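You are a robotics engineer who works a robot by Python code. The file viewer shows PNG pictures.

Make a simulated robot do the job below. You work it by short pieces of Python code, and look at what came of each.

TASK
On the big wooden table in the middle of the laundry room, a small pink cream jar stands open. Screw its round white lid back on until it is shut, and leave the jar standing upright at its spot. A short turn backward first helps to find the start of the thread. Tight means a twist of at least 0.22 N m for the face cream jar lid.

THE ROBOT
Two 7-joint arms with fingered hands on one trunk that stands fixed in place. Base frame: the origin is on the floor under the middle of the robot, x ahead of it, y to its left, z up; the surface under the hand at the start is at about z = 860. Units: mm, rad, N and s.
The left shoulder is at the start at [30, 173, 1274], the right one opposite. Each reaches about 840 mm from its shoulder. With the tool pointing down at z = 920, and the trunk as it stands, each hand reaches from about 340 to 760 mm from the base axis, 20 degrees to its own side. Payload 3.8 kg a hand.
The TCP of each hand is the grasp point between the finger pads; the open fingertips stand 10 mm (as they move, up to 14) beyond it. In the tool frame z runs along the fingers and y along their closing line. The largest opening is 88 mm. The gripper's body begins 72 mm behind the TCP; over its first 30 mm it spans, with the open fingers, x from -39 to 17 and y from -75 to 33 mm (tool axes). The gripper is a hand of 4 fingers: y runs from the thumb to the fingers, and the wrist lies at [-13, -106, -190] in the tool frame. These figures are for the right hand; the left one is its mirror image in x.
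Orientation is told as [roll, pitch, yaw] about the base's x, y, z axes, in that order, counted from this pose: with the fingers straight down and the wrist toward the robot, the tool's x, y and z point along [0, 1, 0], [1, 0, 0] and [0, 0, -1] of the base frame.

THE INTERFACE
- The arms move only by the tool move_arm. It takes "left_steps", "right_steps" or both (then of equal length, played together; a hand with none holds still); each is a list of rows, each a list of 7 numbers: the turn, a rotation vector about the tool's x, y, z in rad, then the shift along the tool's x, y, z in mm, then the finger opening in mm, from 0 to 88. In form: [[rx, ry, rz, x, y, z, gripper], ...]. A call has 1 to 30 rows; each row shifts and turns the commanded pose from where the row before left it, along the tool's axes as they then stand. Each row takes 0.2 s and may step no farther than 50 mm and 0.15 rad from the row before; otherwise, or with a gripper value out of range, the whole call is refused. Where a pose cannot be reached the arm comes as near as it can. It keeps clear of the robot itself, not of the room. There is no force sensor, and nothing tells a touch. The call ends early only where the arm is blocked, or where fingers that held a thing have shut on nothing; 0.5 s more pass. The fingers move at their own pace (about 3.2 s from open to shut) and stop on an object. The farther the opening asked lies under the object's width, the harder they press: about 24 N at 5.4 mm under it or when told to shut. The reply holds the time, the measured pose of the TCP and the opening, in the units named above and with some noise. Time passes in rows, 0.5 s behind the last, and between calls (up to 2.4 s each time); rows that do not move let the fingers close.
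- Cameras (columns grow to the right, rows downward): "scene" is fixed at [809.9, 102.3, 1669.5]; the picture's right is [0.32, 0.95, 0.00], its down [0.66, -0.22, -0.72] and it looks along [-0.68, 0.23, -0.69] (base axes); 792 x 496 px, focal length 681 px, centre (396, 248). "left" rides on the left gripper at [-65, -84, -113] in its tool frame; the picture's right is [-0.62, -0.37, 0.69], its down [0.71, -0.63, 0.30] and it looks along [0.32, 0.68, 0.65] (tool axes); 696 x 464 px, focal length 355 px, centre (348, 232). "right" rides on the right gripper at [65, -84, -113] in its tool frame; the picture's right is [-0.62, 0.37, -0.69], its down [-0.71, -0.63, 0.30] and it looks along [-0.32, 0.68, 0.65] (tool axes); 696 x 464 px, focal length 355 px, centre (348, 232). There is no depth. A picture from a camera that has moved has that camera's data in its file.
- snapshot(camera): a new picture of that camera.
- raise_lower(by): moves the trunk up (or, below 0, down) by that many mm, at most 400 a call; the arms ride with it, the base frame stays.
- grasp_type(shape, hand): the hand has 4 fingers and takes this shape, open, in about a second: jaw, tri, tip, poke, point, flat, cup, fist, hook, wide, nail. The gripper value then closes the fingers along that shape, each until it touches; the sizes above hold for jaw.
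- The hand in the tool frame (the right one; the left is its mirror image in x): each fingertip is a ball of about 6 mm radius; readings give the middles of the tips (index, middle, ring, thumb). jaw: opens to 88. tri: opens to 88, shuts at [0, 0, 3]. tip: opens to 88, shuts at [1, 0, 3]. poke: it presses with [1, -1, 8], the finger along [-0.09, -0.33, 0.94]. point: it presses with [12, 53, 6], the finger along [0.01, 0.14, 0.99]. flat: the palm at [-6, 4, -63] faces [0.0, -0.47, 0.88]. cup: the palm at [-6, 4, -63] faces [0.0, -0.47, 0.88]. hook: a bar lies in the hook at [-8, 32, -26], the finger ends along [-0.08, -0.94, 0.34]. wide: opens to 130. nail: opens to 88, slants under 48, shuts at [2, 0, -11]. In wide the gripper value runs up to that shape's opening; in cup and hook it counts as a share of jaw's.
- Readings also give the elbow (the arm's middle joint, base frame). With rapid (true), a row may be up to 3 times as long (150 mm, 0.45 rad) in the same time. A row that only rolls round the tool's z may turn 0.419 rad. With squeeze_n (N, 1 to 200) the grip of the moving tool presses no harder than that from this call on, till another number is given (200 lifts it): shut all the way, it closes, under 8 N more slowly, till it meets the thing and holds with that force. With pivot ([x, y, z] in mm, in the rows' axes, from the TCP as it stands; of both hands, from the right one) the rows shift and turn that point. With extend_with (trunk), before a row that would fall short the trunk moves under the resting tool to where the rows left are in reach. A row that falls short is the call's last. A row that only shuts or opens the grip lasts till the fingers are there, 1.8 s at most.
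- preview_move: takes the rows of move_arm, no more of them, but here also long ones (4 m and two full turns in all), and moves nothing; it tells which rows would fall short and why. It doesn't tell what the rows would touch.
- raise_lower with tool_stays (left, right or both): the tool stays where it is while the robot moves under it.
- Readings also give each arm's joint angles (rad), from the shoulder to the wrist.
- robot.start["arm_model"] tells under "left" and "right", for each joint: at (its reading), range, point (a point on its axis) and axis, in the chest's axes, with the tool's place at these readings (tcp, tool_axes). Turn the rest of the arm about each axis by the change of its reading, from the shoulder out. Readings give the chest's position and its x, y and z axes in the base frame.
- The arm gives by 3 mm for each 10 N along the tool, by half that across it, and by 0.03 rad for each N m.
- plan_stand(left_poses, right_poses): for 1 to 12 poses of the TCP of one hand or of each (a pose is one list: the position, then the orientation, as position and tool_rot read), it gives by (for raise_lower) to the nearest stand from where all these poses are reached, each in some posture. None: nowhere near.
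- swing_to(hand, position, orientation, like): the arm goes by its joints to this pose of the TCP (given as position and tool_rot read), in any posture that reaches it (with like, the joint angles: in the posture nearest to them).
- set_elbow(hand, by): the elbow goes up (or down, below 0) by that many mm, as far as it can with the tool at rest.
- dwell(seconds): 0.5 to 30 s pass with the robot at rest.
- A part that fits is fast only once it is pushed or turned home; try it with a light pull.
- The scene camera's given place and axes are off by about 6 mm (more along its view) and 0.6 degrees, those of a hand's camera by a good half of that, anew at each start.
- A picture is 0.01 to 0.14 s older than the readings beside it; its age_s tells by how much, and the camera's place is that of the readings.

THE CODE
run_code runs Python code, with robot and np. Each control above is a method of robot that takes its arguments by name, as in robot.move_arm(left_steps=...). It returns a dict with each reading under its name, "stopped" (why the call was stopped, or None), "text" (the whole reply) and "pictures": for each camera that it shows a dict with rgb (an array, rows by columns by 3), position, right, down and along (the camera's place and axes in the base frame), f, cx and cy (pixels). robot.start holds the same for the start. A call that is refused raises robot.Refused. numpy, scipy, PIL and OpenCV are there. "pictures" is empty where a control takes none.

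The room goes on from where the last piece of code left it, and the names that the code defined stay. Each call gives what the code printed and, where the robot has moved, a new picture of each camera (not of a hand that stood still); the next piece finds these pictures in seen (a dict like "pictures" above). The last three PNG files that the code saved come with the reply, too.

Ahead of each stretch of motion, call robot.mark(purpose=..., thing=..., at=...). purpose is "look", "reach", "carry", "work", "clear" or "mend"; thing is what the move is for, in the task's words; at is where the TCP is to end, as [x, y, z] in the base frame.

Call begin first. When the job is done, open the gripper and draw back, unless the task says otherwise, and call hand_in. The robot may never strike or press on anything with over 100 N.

Request:
begin()

```text
The code runs in /workdir/runs/start0.
time_s: 0.0
left_position: [283.5, 382.5, 1139.1]
left_tool_rot: [0.0, 0.0, 0.0]
left_opening: 87.9
left_shape: jaw
left_fingertips: [[-5.6, 49.5, 2.2], [8.5, 50.5, 2.4], [22.3, 49.8, 0.0], [0.6, -50.0, 1.1]]
left_joint angles: [-0.419, -0.23, -1.225, 2.471, 0.707, 0.11, -1.67]
left_elbow: [-13.4, 335.5, 1551.8]
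right_position: [592.7, 44.9, 1116.2]
right_tool_rot: [0.001, 0.001, 0.0]
right_opening: 87.9
right_shape: jaw
right_fingertips: [[4.8, 48.4, 2.3], [-9.0, 49.9, 3.7], [-23.0, 50.2, -0.2], [0.3, -49.8, 1.2]]
right_joint angles: [-0.695, 0.979, -0.424, 1.506, -0.74, 0.332, 1.072]
right_elbow: [259.4, -64.7, 1478.4]
trunk travel left (down, up): [-281.0, 309.0]
chest position: [-0.4, 0.4, 1274.2]
chest axes: [[1.0, 0.0, -0.0002], [0.0, 1.0, -0.0001], [0.0002, 0.0001, 1.0]]
at 0 s; pictures: scene, right, left
```

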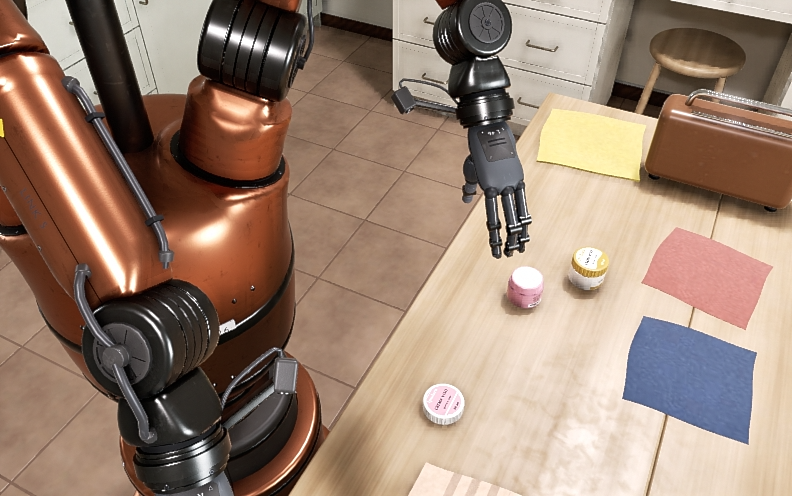

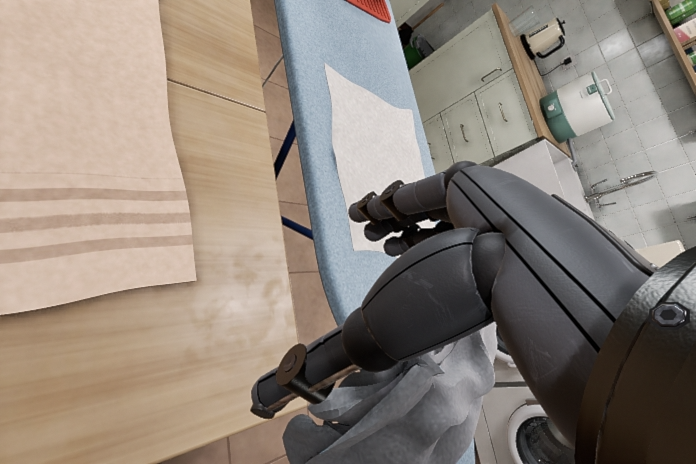

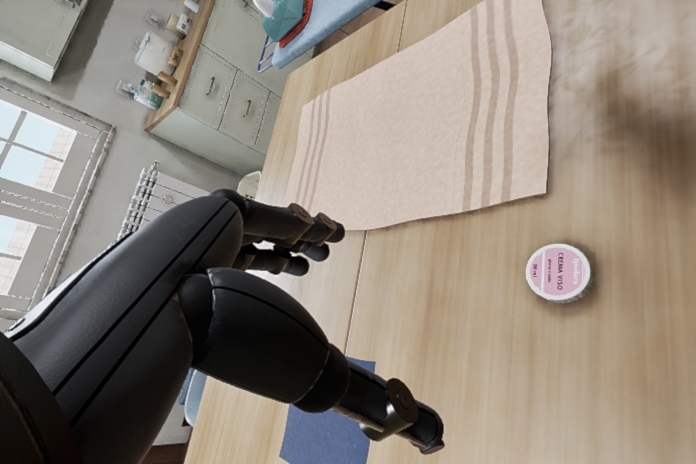

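```python
import json
from PIL import Image
S=robot.start
print(S.keys())
for k,p in S['pictures'].items():
    print(k,{a:(b if a!='rgb' else b.shape) for a,b in p.items()})
print(S['arm_model'])
def ray(p,u,v):
    d=np.array(p['along'])+np.array(p['right'])*(u-p['cx'])/p['f']+np.array(p['down'])*(v-p['cy'])/p['f']
    return np.array(p['position'],float),d/np.linalg.norm(d)
def onz(p,u,v,z):
    o,d=ray(p,u,v); return o+d*(z-o[2])/d[2]
def proj(p,X):
    d=np.array(X,float)-np.array(p['position']); z=d@np.array(p['along'])
    return np.array([p['cx']+p['f']*(d@np.array(p['right']))/z,p['cy']+p['f']*(d@np.array(p['down']))/z]).T
def crop(p,box,s,name):
    im=Image.fromarray(np.asarray(p['rgb']).astype(np.uint8)).crop(box); im=im.resize((im.width*s,im.height*s),Image.BICUBIC); im.save(name)
P=S['pictures']
print(onz(P['scene'],443,402,875),onz(P['scene'],525,298,860),onz(P['scene'],588,280,860))
print(onz(P['left'],559,272,875),onz(P['right'],559,272,875))
crop(P['scene'],(490,235,630,325),8,'a.png')
crop(P['scene'],(403,365,483,445),10,'b.png')
crop(P['left'],(510,225,610,325),8,'c.png')
```

```text
dict_keys(['stopped', 'text', 'time_s', 'left_position', 'left_tool_rot', 'left_opening', 'left_shape', 'left_fingertips', 'left_joint angles', 'left_elbow', 'right_position', 'right_tool_rot', 'right_opening', 'right_shape', 'right_fingertips', 'right_joint angles', 'right_elbow', 'trunk travel left (down, up)', 'chest position', 'chest axes', 'pictures', 'arm_model'])
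scene {'position': array([ 809.9,  102.3, 1669.5]), 'right': array([0.316 , 0.9488, 0.    ]), 'down': array([ 0.6587, -0.2194, -0.7198]), 'along': array([-0.6829,  0.2274, -0.6942]), 'f': 681.4, 'cx': 396.0, 'cy': 248.0, 'age_s': 0.091, 'rgb': (496, 792, 3)}
right {'position': array([ 508.8,  108. , 1228.7]), 'right': array([ 0.3677, -0.6202,  0.693 ]), 'down': array([-0.6312, -0.7137, -0.3039]), 'along': array([ 0.683 , -0.3257, -0.6538]), 'f': 355.0, 'cx': 348.0, 'cy': 232.0, 'age_s': 0.105, 'rgb': (464, 696, 3)}
left {'position': array([ 198.6,  317.5, 1250.3]), 'right': array([-0.3686, -0.6196, -0.6929]), 'down': array([-0.6299,  0.7148, -0.304 ]), 'along': array([ 0.6836,  0.3244, -0.6538]), 'f': 355.0, 'cx': 348.0, 'cy': 232.0, 'age_s': 0.111, 'rgb': (464, 696, 3)}
{'left': {'at': [-0.41905, -0.23126, -1.2247, 2.47086, 0.70703, 0.11065, -1.66976], 'range': [[-2.25147, 2.25147], [-1.46608, 2.05949], [-2.56563, 2.56563], [0.03491, 2.56563], [-2.86234, 2.86234], [-2.00713, 2.00713], [-3.00197, 3.00197]], 'point': [[29.8, 119.1, -148.3], [29.7, 173.3, 0.3], [9.5, 214.0, 85.6], [-13.5, 334.2, 278.6], [57.0, 373.6, 217.0], [176.3, 395.8, 55.0], [218.5, 395.8, -0.9]], 'axis': [[-0.0002, 0.3428, 0.9394], [0.407, 0.8581, -0.313], [0.2095, -0.4213, -0.8824], [-0.6983, 0.5673, -0.4366], [-0.5896, -0.1099, 0.8002], [-0.7946, -0.0988, -0.599], [-0.602, 0.0, 0.7985]], 'slides': [False, False, False, False, False, False, False], 'tcp': [282.3, 383.2, -134.8], 'tool_axes': [[0.0, 1.0, 0.0], [1.0, 0.0, 0.0002], [0.0002, 0.0, -1.0]]}, 'right': {'at': [-0.69429, 0.97983, -0.42464, 1.50692, -0.74019, 0.33179, 1.07233], 'range': [[-2.25147, 2.25147], [-1.46608, 2.05949], [-2.56563, 2.56563], [0.03491, 2.56563], [-2.86234, 2.86234], [-2.00713, 2.00713], [-3.00197, 3.00197]], 'point': [[29.8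, -119.4, -148.3], [29.7, -173.6, 0.2], [91.4, -143.8, 68.5], [258.6, -64.8, 202.7], [345.8, -27.3, 166.3], [486.1, 30.7, 32.5], [528.2, 30.7, -23.5]], 'axis': [[0.0002, 0.343, -0.9393], [-0.64, 0.7218, 0.2635], [0.638, 0.308, 0.7058], [-0.4067, 0.9131, -0.0309], [0.6933, 0.2864, -0.6613], [-0.7015, 0.4783, -0.5283], [0.6018, 0.0004, -0.7987]], 'slides': [False, False, False, False, False, False, False], 'tcp': [592.0, 43.4, -157.4], 'tool_axes': [[-0.0001, 1.0, 0.0004], [1.0, 0.0001, -0.0001], [-0.0001, 0.0004, -1.0]]}}
[334.95532745 327.84991886 875.        ] [187.08548498 525.92169246 860.        ] [183.95719192 640.97369428 860.        ]
[332.88281095 330.01291876 875.        ] [1572.44616952 -884.32311582  875.        ]
at 0 s; pictures: a.png, b.png, c.png
```

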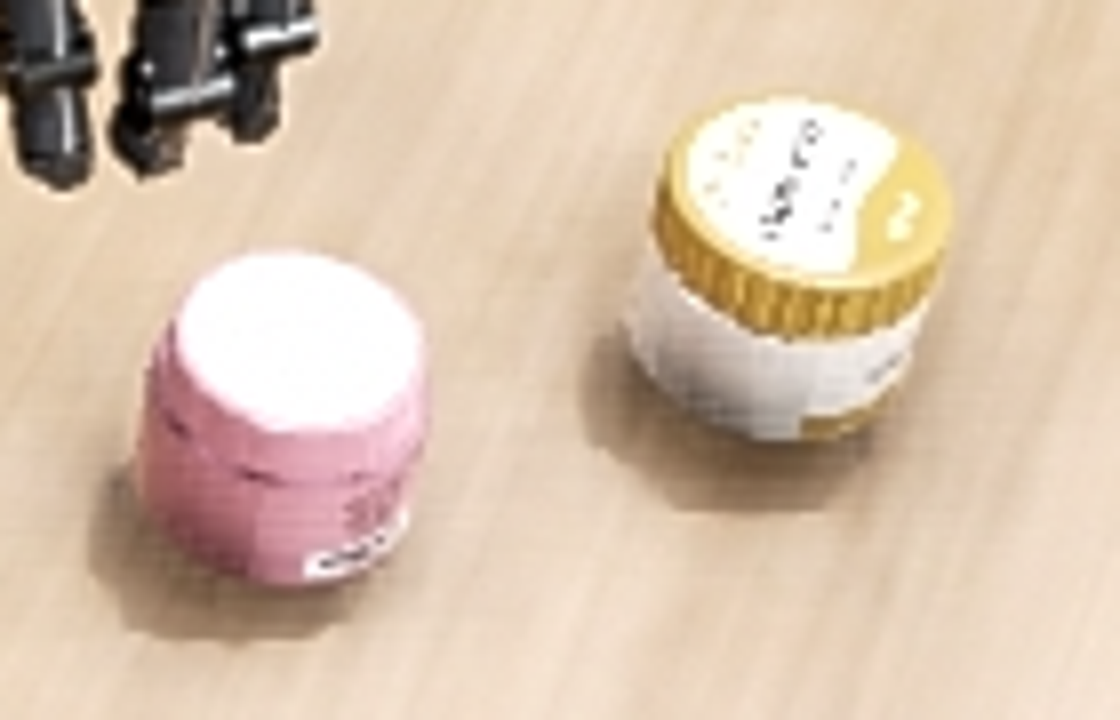

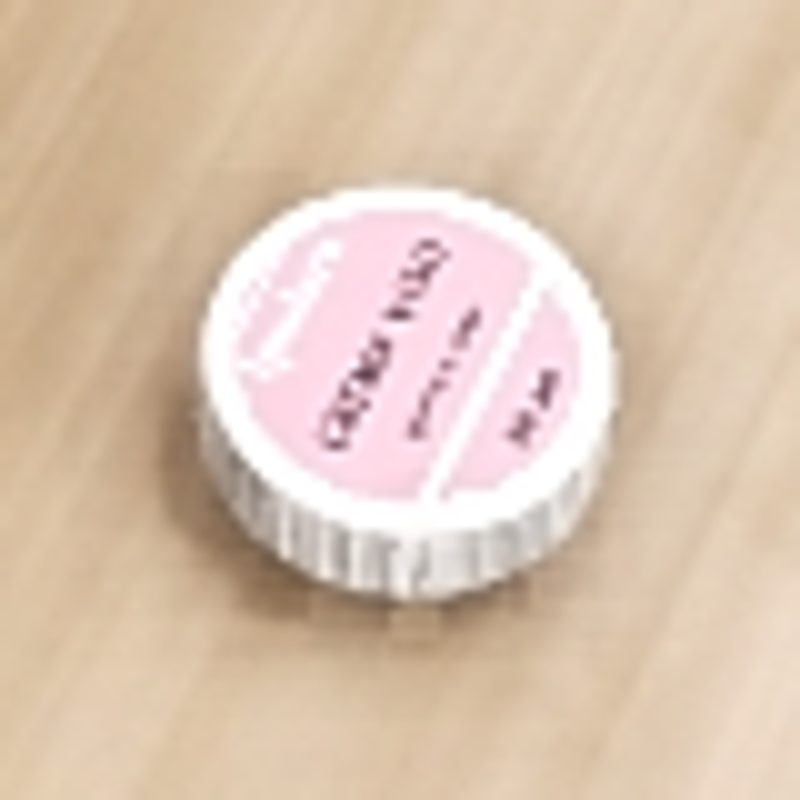

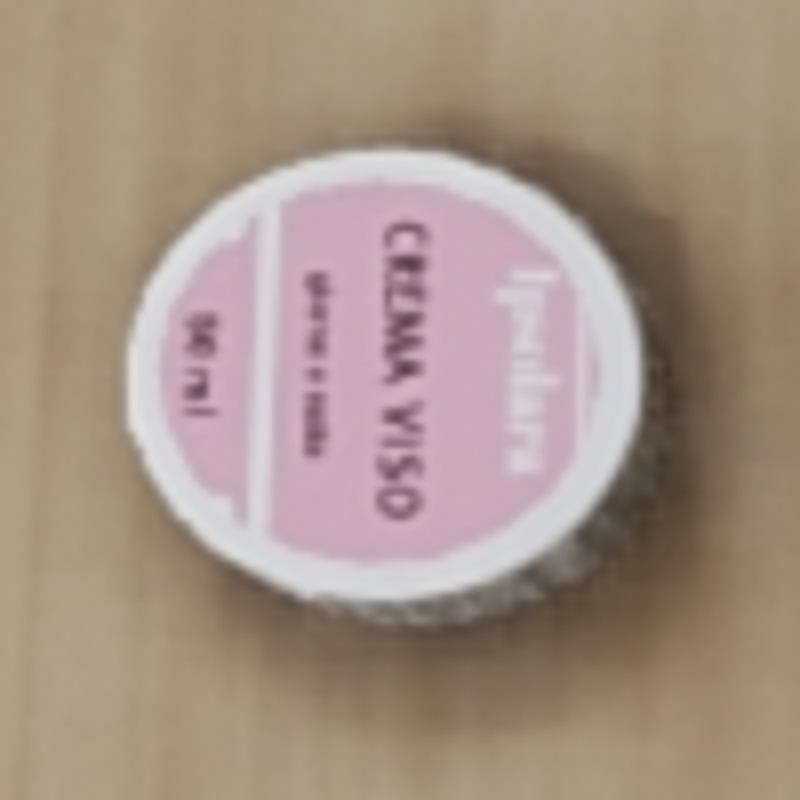

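```python
from scipy.optimize import least_squares
from scipy.spatial.transform import Rotation as Rot
from scipy import ndimage as ndi
import cv2
ims=[robot.snapshot(camera='scene')['pictures']['scene'] for i in range(6)]
sc=dict(ims[0]); sc['rgb']=np.mean([i['rgb'] for i in ims],0)
ims=[robot.snapshot(camera='left')['pictures']['left'] for i in range(4)]
print([i['position'] for i in ims])
lf=dict(ims[0]); lf['rgb']=np.mean([i['rgb'] for i in ims],0)
sc0,lf0=sc,lf
def circ(c,r,z,n=90):
    t=np.linspace(0,2*np.pi,n); return np.c_[c[0]+r*np.cos(t),c[1]+r*np.sin(t),np.full(n,z)]
def overlay(p,box,s,name,curves=(),pts=(),gamma=1):
    a=(np.asarray(p['rgb'],float)/255)**gamma*255
    im=Image.fromarray(a.astype(np.uint8)).crop(box); im=np.array(im.resize((im.width*s,im.height*s),Image.BICUBIC))
    cols=[(255,0,0),(0,200,0),(0,0,255),(255,0,255),(0,200,200),(255,128,0)]
    for i,c in enumerate(curves):
        q=(proj(p,c)-np.array(box[:2]))*s
        cv2.polylines(im,[np.round(q).astype(np.int32)],False,cols[i%6],1,cv2.LINE_AA)
    for i,c in enumerate(pts):
        q=(proj(p,c)-np.array(box[:2]))*s
        cv2.circle(im,tuple(int(round(x)) for x in q),4,cols[i%6],-1)
    Image.fromarray(im).save(name)
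def fitc(p,uv,z):
    X=np.array([onz(p,u,v,z)[:2] for u,v in uv])
    r=least_squares(lambda a:np.linalg.norm(X-a[:2],axis=1)-a[2],[*X.mean(0),25]); return r.x.round(1),np.abs(r.fun).max().round(2)
ls=np.array([(400,185),(200,350),(617,375),(410,535),(260,235),(560,255),(260,478),(560,480)])/10+[403,365]
ll=np.array([(400,147),(127,375),(643,365),(370,600),(210,215),(560,205),(200,530),(560,520)])/8+[510,225]
for z in (865,870,875,880,885): print(z,fitc(sc,ls,z),fitc(lf,ll,z))
js=np.array([(290,247),(170,330),(430,355),(310,440),(205,275),(395,285),(210,405),(395,415)])/8+[490,235]
for z in (895,900,905,910,915): print(z,fitc(sc,js,z))
overlay(sc,(495,255,555,320),14,'a.png',gamma=2)
overlay(sc,(413,372,473,437),14,'b.png',gamma=2)
```

```text
[array([ 198.6,  317.5, 1250.3]), array([ 198.6,  317.5, 1250.3]), array([ 198.6,  317.5, 1250.3]), array([ 198.6,  317.5, 1250.3])]
865 (array([327.3, 332.3,  28.2]), np.float64(0.73)) (array([339. , 331.4,  28.3]), np.float64(1.07))
870 (array([330.3, 330.9,  28.1]), np.float64(0.73)) (array([337.2, 331.2,  27.9]), np.float64(1.06))
875 (array([333.3, 329.4,  27.9]), np.float64(0.72)) (array([335.4, 331. ,  27.6]), np.float64(1.04))
880 (array([336.3, 328. ,  27.7]), np.float64(0.72)) (array([333.5, 330.8,  27.2]), np.float64(1.03))
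885 (array([339.3, 326.6,  27.5]), np.float64(0.71)) (array([331.7, 330.7,  26.8]), np.float64(1.02))
895 (array([176.8, 530.3,  25.5]), np.float64(0.93))
900 (array([180.9, 527.5,  25.3]), np.float64(0.92))
905 (array([185. , 524.8,  25.2]), np.float64(0.92))
910 (array([189.1, 522. ,  25. ]), np.float64(0.91))
915 (array([193.2, 519.2,  24.9]), np.float64(0.9))
at 0 s; pictures: a.png, b.png
```

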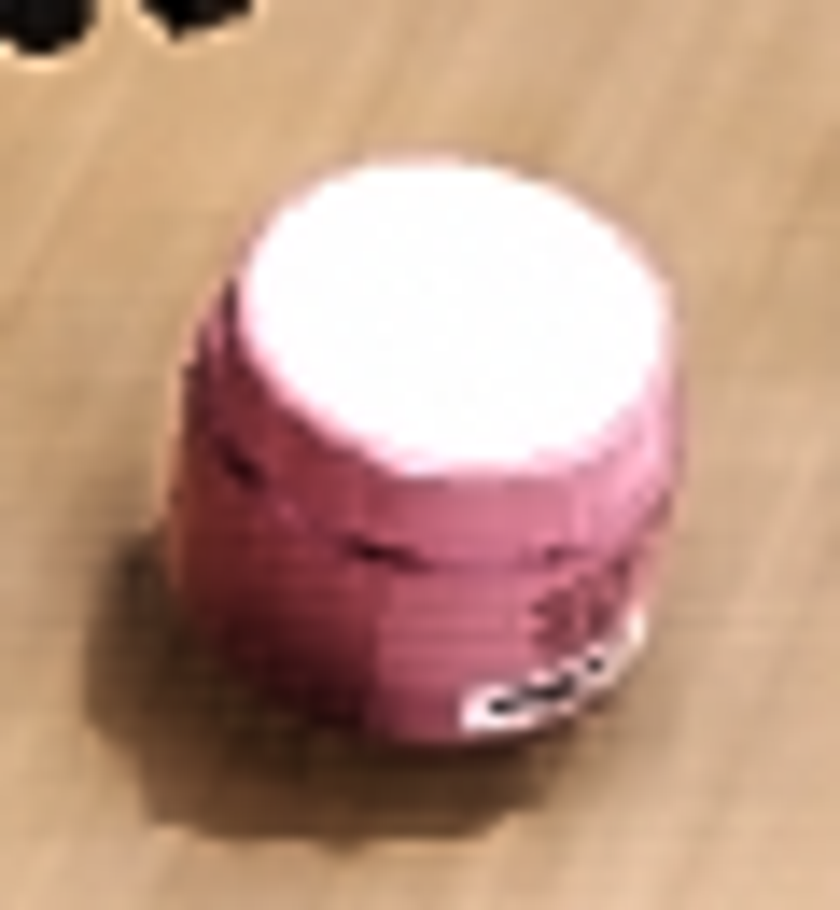

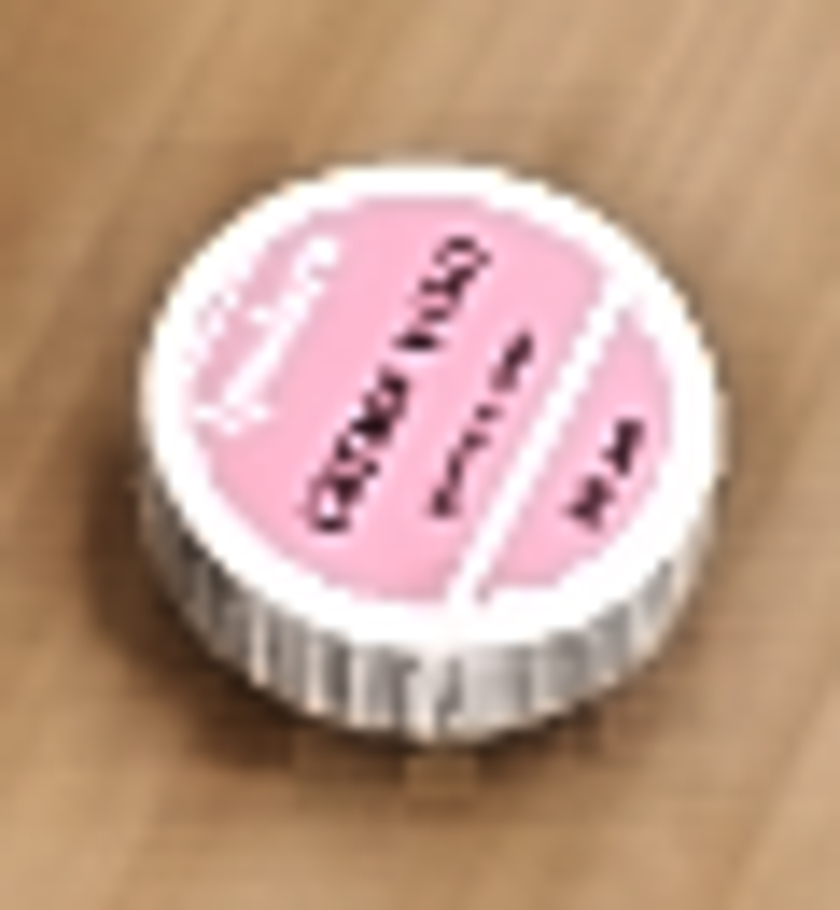

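```python
overlay(sc,(495,255,555,320),14,'a.png',[circ((186.5,524),25,907),circ((186.5,524),27,893),circ((186.5,524),27,860)],gamma=1.5)
overlay(sc,(413,372,473,437),14,'b.png',[circ((334.5,329),27.5,877),circ((334.5,329),27.5,860)],gamma=1.5)
overlay(lf,(510,225,610,325),8,'c.png',[circ((334.6,331),27.5,877),circ((334.6,331),27.5,860)],gamma=1)
AM=S['arm_model']
R0=np.array([[0,1,0],[1,0,0],[0,0,-1]],float).T
def rpy2R(r): return Rot.from_euler('xyz',r).as_matrix()@R0
def R2rpy(R): return Rot.from_matrix(R@R0.T).as_euler('xyz')
def fk(h,q,chest=np.array([0,0,1274.2])):
    m=AM[h]; R=np.eye(3); t=np.zeros(3); pts=[]
    for i in range(7):
        a=np.array(m['axis'][i]); a=a/np.linalg.norm(a); p=np.array(m['point'][i])
        pts.append(R@p+t+chest)
        Ri=Rot.from_rotvec(a*(q[i]-m['at'][i])).as_matrix()
        t=t+R@(p-Ri@p); R=R@Ri
    return R@np.array(m['tcp'])+t+chest, R@np.array(m['tool_axes']).T, np.array(pts)
print(fk('left',AM['left']['at']))
# table edge
for uv in [(292,495),(548,93),(656,118),(420,290)]: print(onz(sc,*uv,860))
for uv in [(650,178),(775,213)]: print('toaster',onz(sc,*uv,860))
print(onz(sc,590,259,915))
```

```text
(array([ 282.3,  383.2, 1139.4]), array([[ 0.e+00,  1.e+00,  2.e-04],
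       [ 1.e+00,  0.e+00,  0.e+00],
       [ 0.e+00,  2.e-04, -1.e+00]]), array([[  29.8,  119.1, 1125.9],
       [  29.7,  173.3, 1274.5],
       [   9.5,  214. , 1359.8],
       [ -13.5,  334.2, 1552.8],
       [  57. ,  373.6, 1491.2],
       [ 176.3,  395.8, 1329.2],
       [ 218.5,  395.8, 1273.3]]))
[392.60743477 104.8913215  860.        ]
[-353.30256489  848.45715658  860.        ]
[-190.20267142 1019.97360877  860.        ]
[118.11238525 373.3455096  860.        ]
toaster [-15.9400518  890.08333993 860.        ]
toaster [ 143.5903005  1046.26573425  860.        ]
[187.4403646  630.35929917 915.        ]
at 0 s; pictures: a.png, b.png, c.png
```

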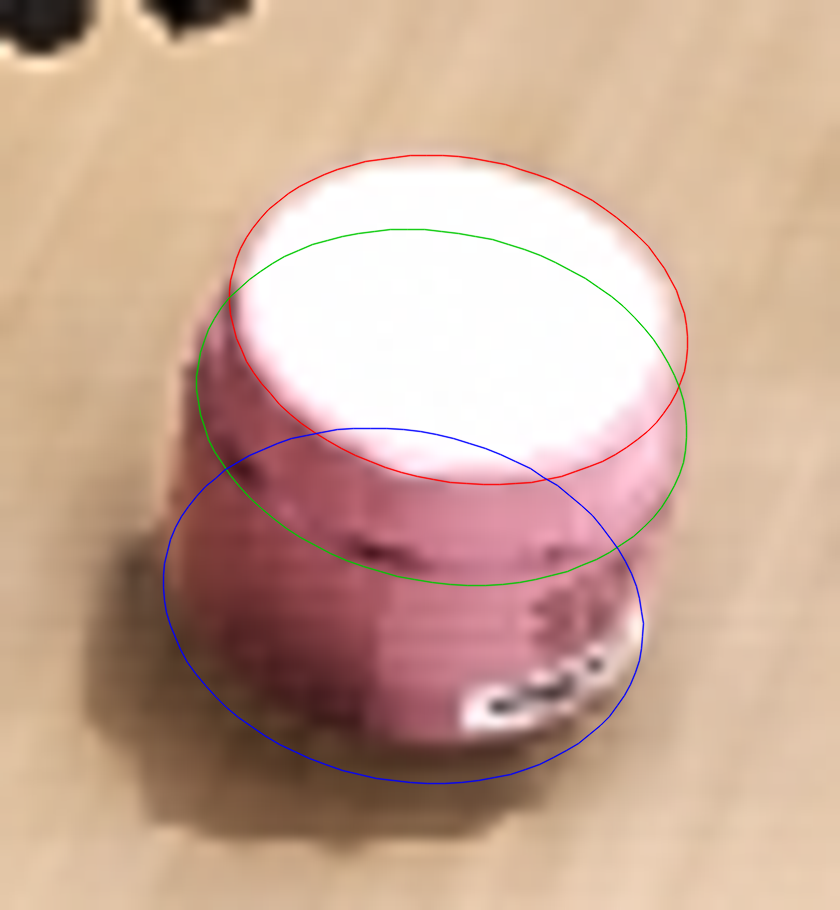

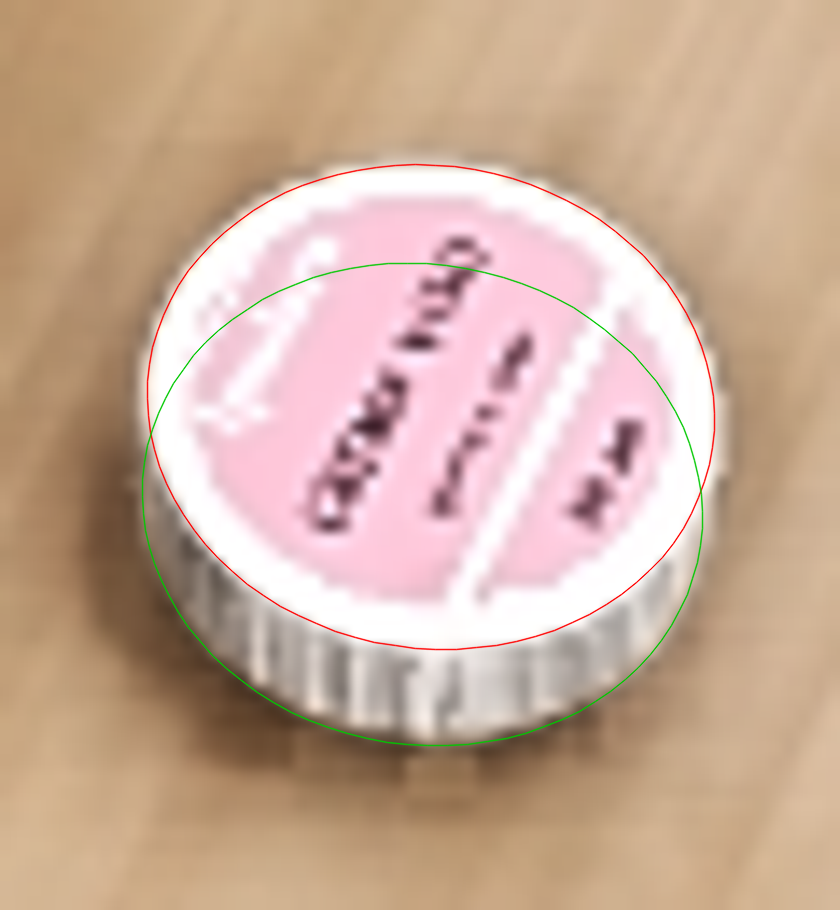

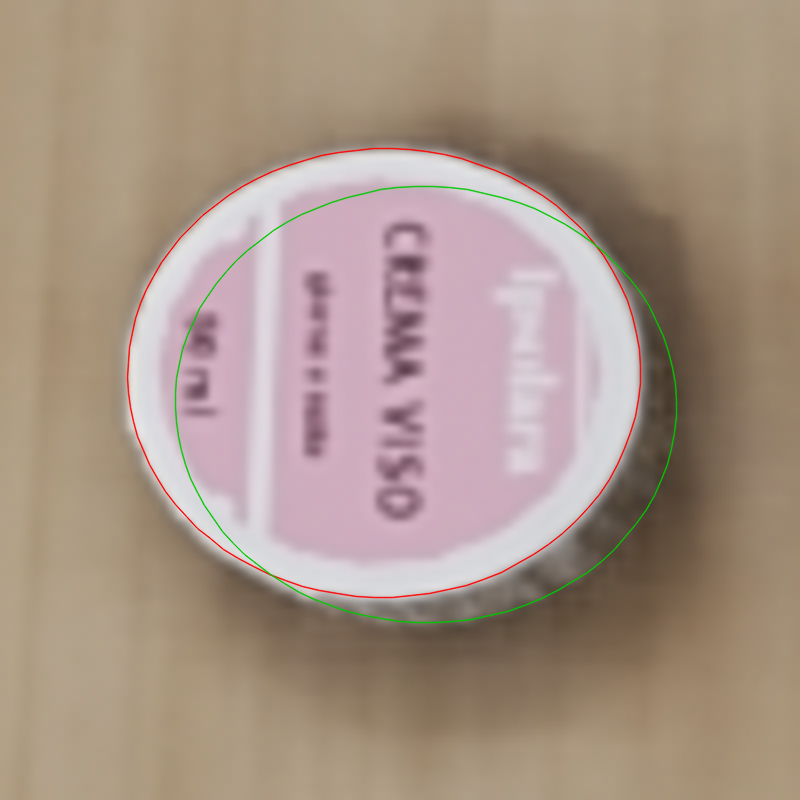

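```python
pl=np.array(S['left_position']); Rl=rpy2R(S['left_tool_rot'])
T=lambda v: pl+Rl@np.array(v,float)
tips=[T(v) for v in S['left_fingertips']]
overlay(sc,(380,0,560,270),5,'a.png',pts=tips+[T([6,4,-63]),T([13,-106,-190]),T([-65,-84,-113])],gamma=0.6)
overlay(lf,(0,150,480,464),3,'b.png',pts=tips+[T([6,4,-63])],gamma=0.5)
overlay(sc,(495,255,555,320),14,'c.png',[circ((182.5,526.3),24.5,902),circ((182.5,526.3),26.5,888),circ((182.5,526.3),26.5,860)],gamma=1.5)
for i in range(3):
    r=robot.snapshot(camera='right'); print(r['text'])
```

```text
taken
taken
taken
at 0 s; pictures: a.png, b.png, c.png
```

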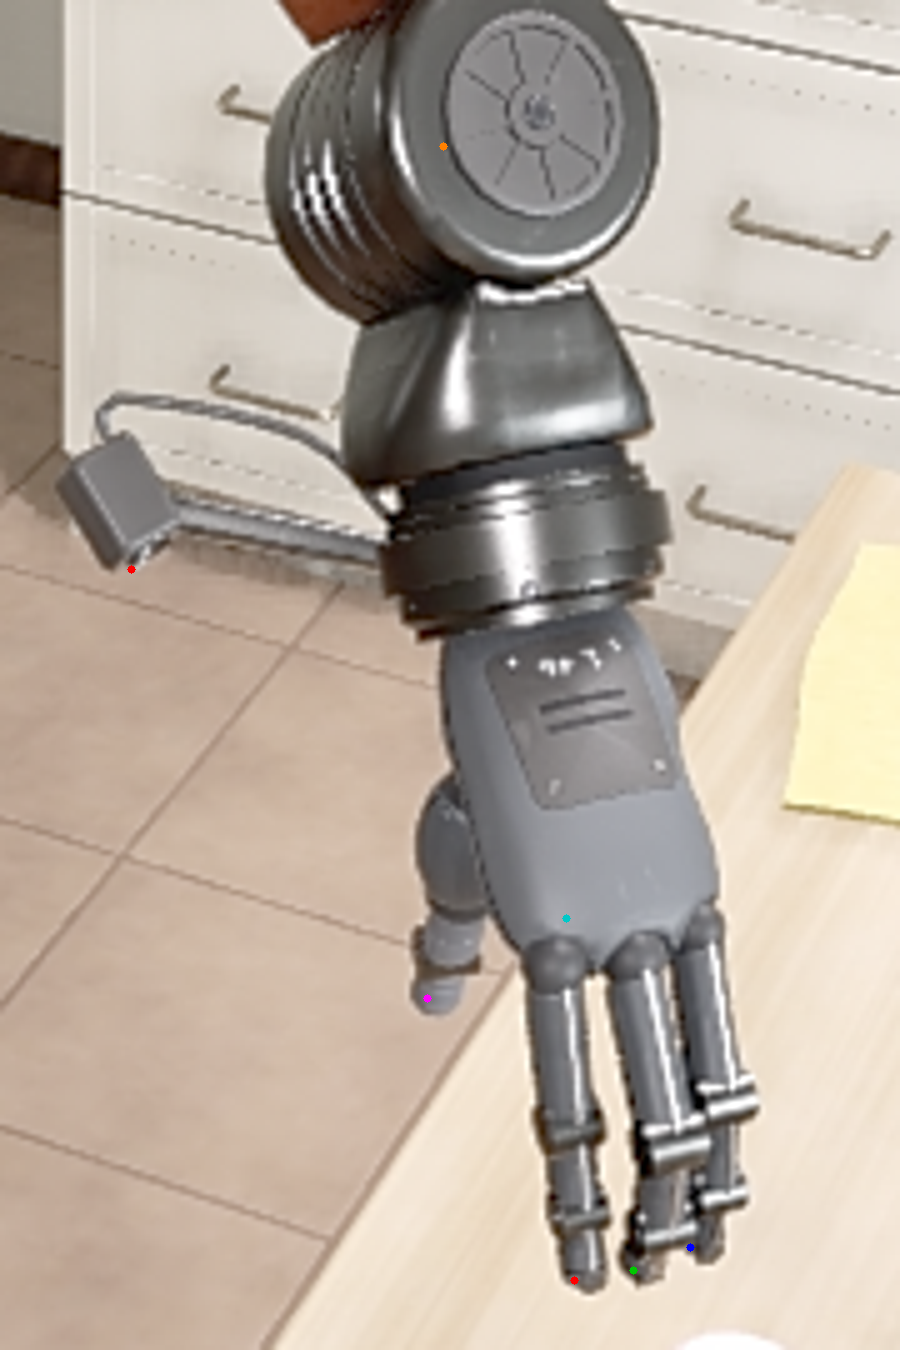

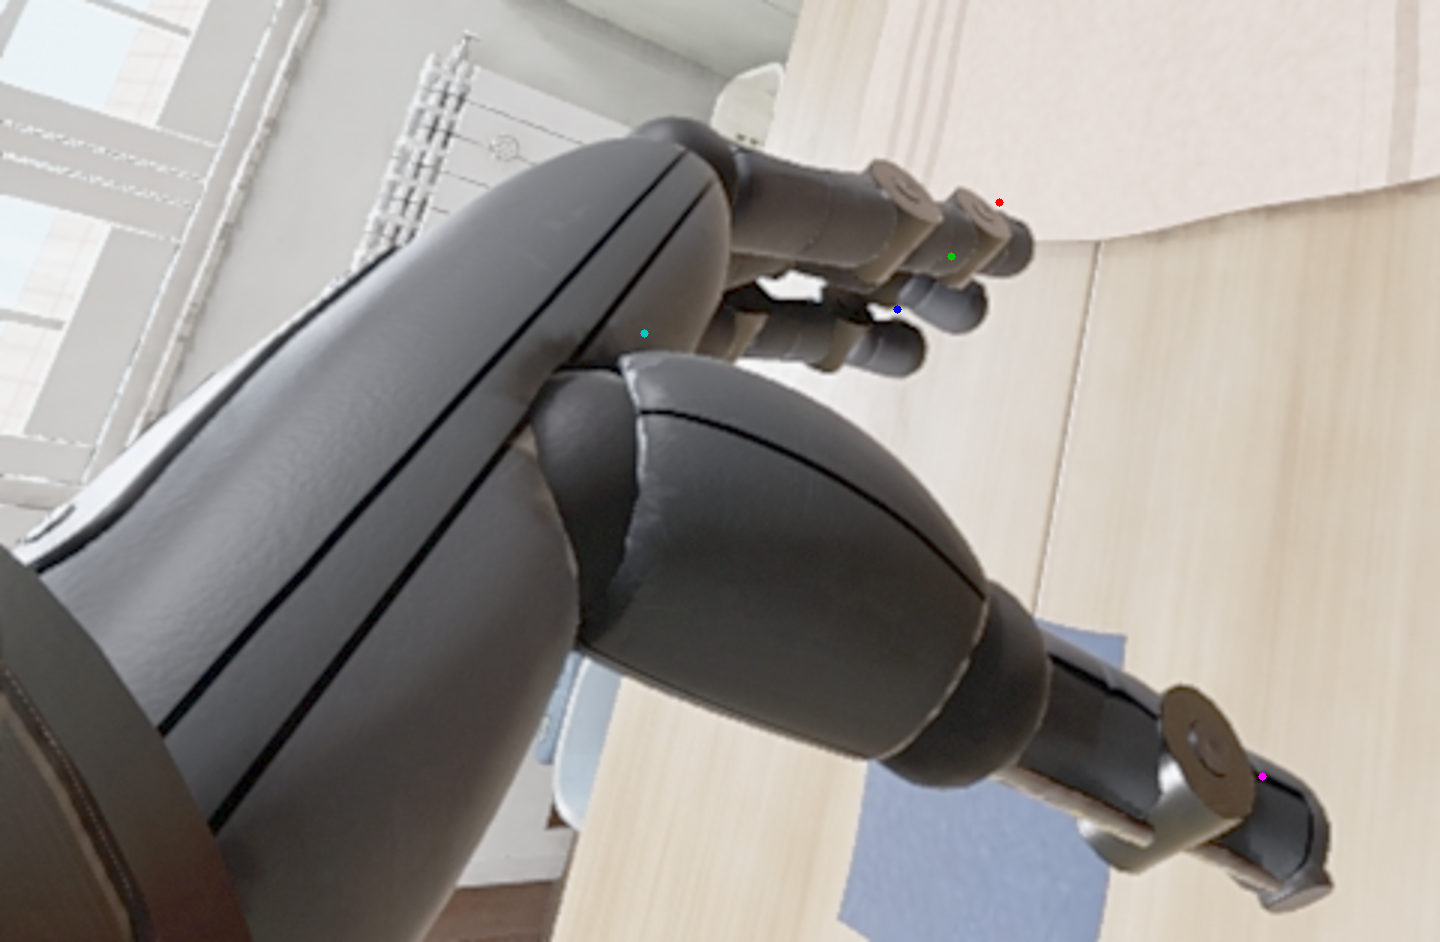

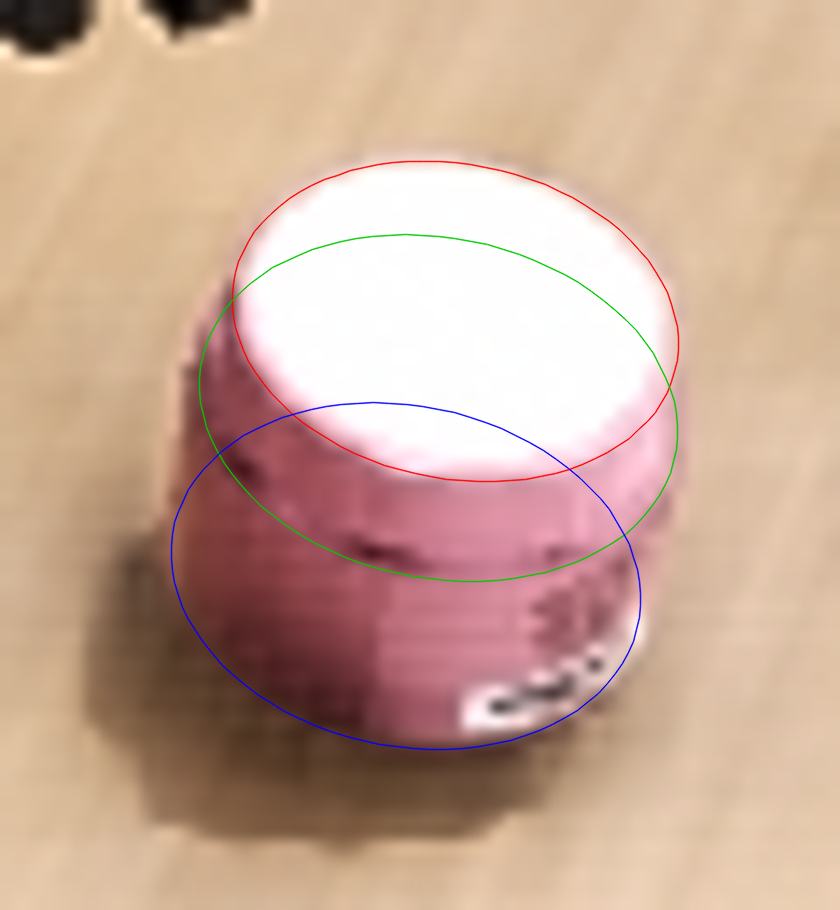

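```python
rad=np.radians
def Ryaw(d): return rpy2R([0,0,rad(d)])
def Rside(az,th):
    d=np.array([np.cos(rad(az)),np.sin(rad(az)),0]); up=np.array([0,0,1.])
    z=d*np.cos(rad(th))-up*np.sin(rad(th)); x=up*np.cos(rad(th))+d*np.sin(rad(th))
    return np.c_[x,np.cross(z,x),z]
def rows_from(p,R,poses):
    out=[]
    for q,Q,g in poses:
        out.append([*Rot.from_matrix(R.T@Q).as_rotvec(),*(R.T@(np.array(q,float)-p)),g]); p,R=np.array(q,float),Q
    return [[float(x) for x in r] for r in out]
pr=np.array(S['right_position']); Rr=rpy2R(S['right_tool_rot'])
for dz in (0,80,160):
  for sg in (1,-1):
    poses=[((183,526,905+dz),Ryaw(0),88)]+[((183,526,905+dz),Ryaw(sg*a),88) for a in range(15,346,15)]
    r=robot.preview_move(left_steps=rows_from(pl,Rl,poses)); print(dz,sg,r['text'][:700]); print()
for az in (100,115,130,145):
    r=robot.plan_stand(right_poses=[[183,526,915,*R2rpy(Rside(az,10))]]); print(az,r['text'])
```

```text
0 1 every row is in reach
left fingertips at the last pose, as now bent (base frame): [[228.0, 509.0, 903.0], [233.0, 523.0, 902.0], [236.0, 536.0, 905.0], [134.0, 540.0, 904.0]]

0 -1 left hand would fall short: row 13, 14, 15, 16, 17, 18, 19, 20, 21, 22, 23, 24 (row 13: joint 7 at its end (1 is at the shoulder); short by 0.0 mm and 0.14 rad; another posture of the arm reaches the last pose; with extend_with the robot looks for a place from which the rows are in reach)
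left fingertips at the last pose, as now bent (base frame): [[231.0, 535.0, 903.0], [228.0, 549.0, 902.0], [224.0, 562.0, 905.0], [134.0, 514.0, 904.0]]

80 1 every row is in reach
left fingertips at the last pose, as now bent (base frame): [[228.0, 509.0, 983.0], [233.0, 523.0, 982.0], [236.0, 536.0, 985.0], [134.0, 540.0, 984.0]]

80 -1 left hand would fall short: row 13, 14, 15, 16, 17, 18, 19, 20, 21, 22, 23, 24 (row 13: joint 6, 7 at its end (1 is at the shoulder); short by 1.0 mm and 0.105 rad; another posture of the arm reaches the last pose; with extend_with the robot looks for a place from which the rows are in reach)
left fingertips at the last pose, as now bent (base frame): [[231.0, 535.0, 983.0], [228.0, 549.0, 982.0], [224.0, 562.0, 985.0], [134.0, 514.0, 984.0]]

160 1 every row is in reach
left fingertips at the last pose, as now bent (base frame): [[228.0, 509.0, 1063.0], [233.0, 523.0, 1062.0], [236.0, 536.0, 1065.0], [134.0, 540.0, 1064.0]]

160 -1 left hand would fall short: row 13, 14, 15, 16, 17, 18, 19, 20, 21, 22, 23, 24 (row 13: joint 6, 7 at its end (1 is at the shoulder); short by 1.0 mm and 0.105 rad; another posture of the arm reaches the last pose; with extend_with the robot looks for a place from which the rows are in reach)
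left fingertips at the last pose, as now bent (base frame): [[231.0, 535.0, 1063.0], [228.0, 549.0, 1062.0], [224.0, 562.0, 1065.0], [134.0, 514.0, 1064.0]]

100 by: -200.0
115 by: -200.0
130 by: -100.0
145 by: None
at 0 s; pictures: scene
```

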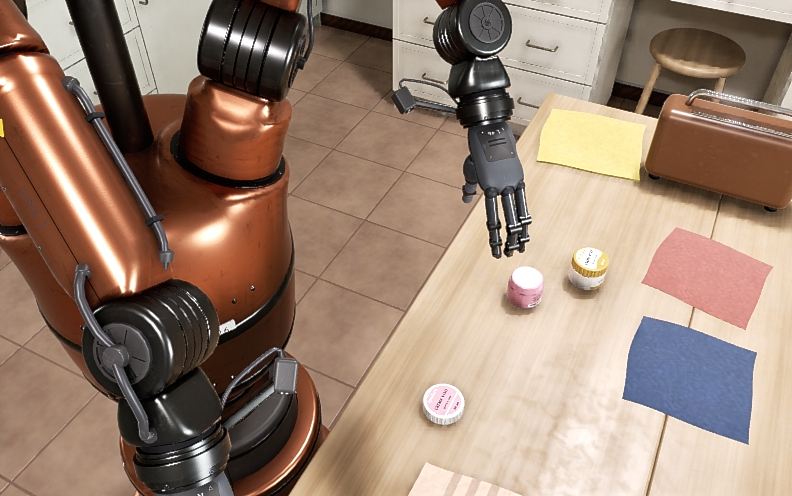

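```python
from scipy.spatial.transform import Slerp
def interp(p0,Ra,p1,Rb,n,g):
    sl=Slerp([0,1],Rot.from_matrix([Ra,Rb])); p0=np.array(p0,float); p1=np.array(p1,float)
    return [(p0+(p1-p0)*t,sl(t).as_matrix(),g) for t in np.linspace(0,1,n+1)[1:]]
for dz in (60,100,140,180):
  for az in (100,110,120,130):
    Q=Rside(az,10); tgt=np.array([183,526,905+dz]); pre=tgt-Q[:,2]*70
    poses=interp(pr,Rr,pre,Q,16,88)+interp(pre,Q,tgt,Q,4,88)
    r=robot.preview_move(right_steps=rows_from(pr,Rr,poses)); 
    w=tgt+Q@np.array([-13,-106,-190])
    print(dz,az,round(np.linalg.norm(w-[30,-173.6,1274])),r['text'].split('\n')[0][:260])
for q4 in (0.035,0.2,0.4,0.6,0.8):
    q=list(AM['right']['at']); q[3]=q4; _,_,pts=fk('right',q); print(q4,np.linalg.norm(pts[5]-pts[1]))
```

```text
60 100 579 every row is in reach
60 110 577 every row is in reach
60 120 584 every row is in reach
60 130 598 every row is in reach
100 100 560 every row is in reach
100 110 558 every row is in reach
100 120 565 every row is in reach
100 130 580 every row is in reach
140 100 543 every row is in reach
140 110 541 every row is in reach
140 120 548 every row is in reach
140 130 564 every row is in reach
180 100 529 every row is in reach
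180 110 527 every row is in reach
180 120 535 every row is in reach
180 130 550 every row is in reach
0.035 621.2406238973447
0.2 624.0842509866771
0.4 621.8488019757007
0.6 613.4099178589125
0.8 598.8523331525674
at 0 s; pictures: scene
```

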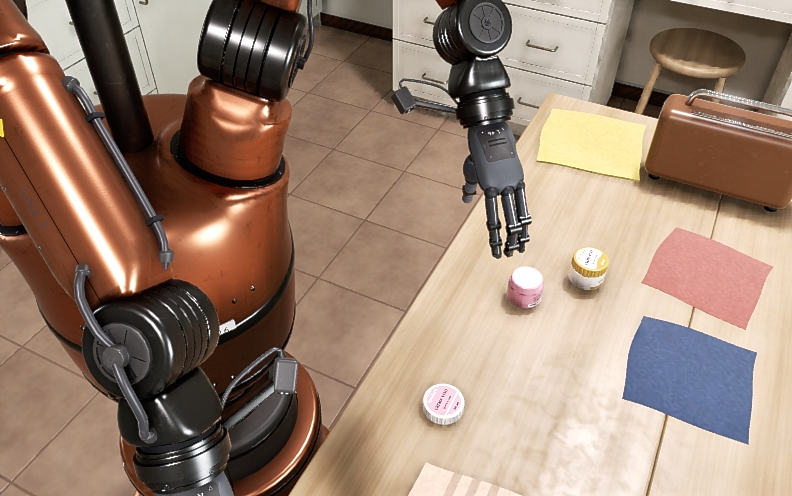

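```python
LOG=[]; VIEWS=[]
def show(r,hands=('left','right')):
    LOG.append(r)
    print('t',r['time_s'],'stopped',r['stopped'],'chest',r.get('chest position'))
    for h in hands:
        print(h,r[h+'_position'],np.degrees(r[h+'_tool_rot']).round(2),r[h+'_opening'],r[h+'_fingertips'],'q',r[h+'_joint angles'],'elbow',r[h+'_elbow'])
def snap(cam,n=3):
    ims=[robot.snapshot(camera=cam)['pictures'][cam] for i in range(n)]
    p=dict(ims[-1]); p['rgb']=np.mean([i['rgb'] for i in ims],0); return p
robot.mark(purpose='reach',thing='round white lid',at=[334.6,330.5,873])
r=robot.grasp_type(shape='tri',hand='left'); show(r,['left'])
r=robot.raise_lower(by=-80); show(r)
lf1=snap('left'); sc1=snap('scene')
overlay(sc1,(380,30,560,320),4,'a.png',gamma=0.6)
overlay(lf1,(0,150,480,464),3,'b.png',gamma=0.5)
```

```text
t 0.9 stopped None chest [-0.4, 0.4, 1274.2]
left [283.5, 382.4, 1139.1] [0. 0. 0.] 86.4 [[-7.0, 48.8, 1.7], [6.8, 50.3, 2.6], [21.2, -6.3, -41.8], [0.6, -50.0, 1.1]] q [-0.419, -0.232, -1.225, 2.471, 0.707, 0.11, -1.67] elbow [-13.4, 335.5, 1551.8]
t 2.5 stopped None chest [-0.4, 0.6, 1194.6]
left [283.5, 384.0, 1059.5] [0. 0. 0.] 86.4 [[-7.0, 48.8, 1.7], [6.8, 50.3, 2.6], [21.3, -5.7, -45.9], [0.6, -50.0, 1.1]] q [-0.429, -0.23, -1.236, 2.47, 0.717, 0.11, -1.681] elbow [-14.7, 337.1, 1476.1]
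right [592.1, 43.5, 1038.0] [0.06 0.06 0.  ] 87.8 [[4.8, 48.4, 2.3], [-9.0, 49.9, 3.7], [-23.0, 50.2, -0.2], [0.3, -49.8, 1.2]] q [-0.693, 0.979, -0.422, 1.504, -0.742, 0.333, 1.073] elbow [259.2, -65.0, 1395.9]
at 2 s; pictures: scene, right, left, a.png, b.png
```

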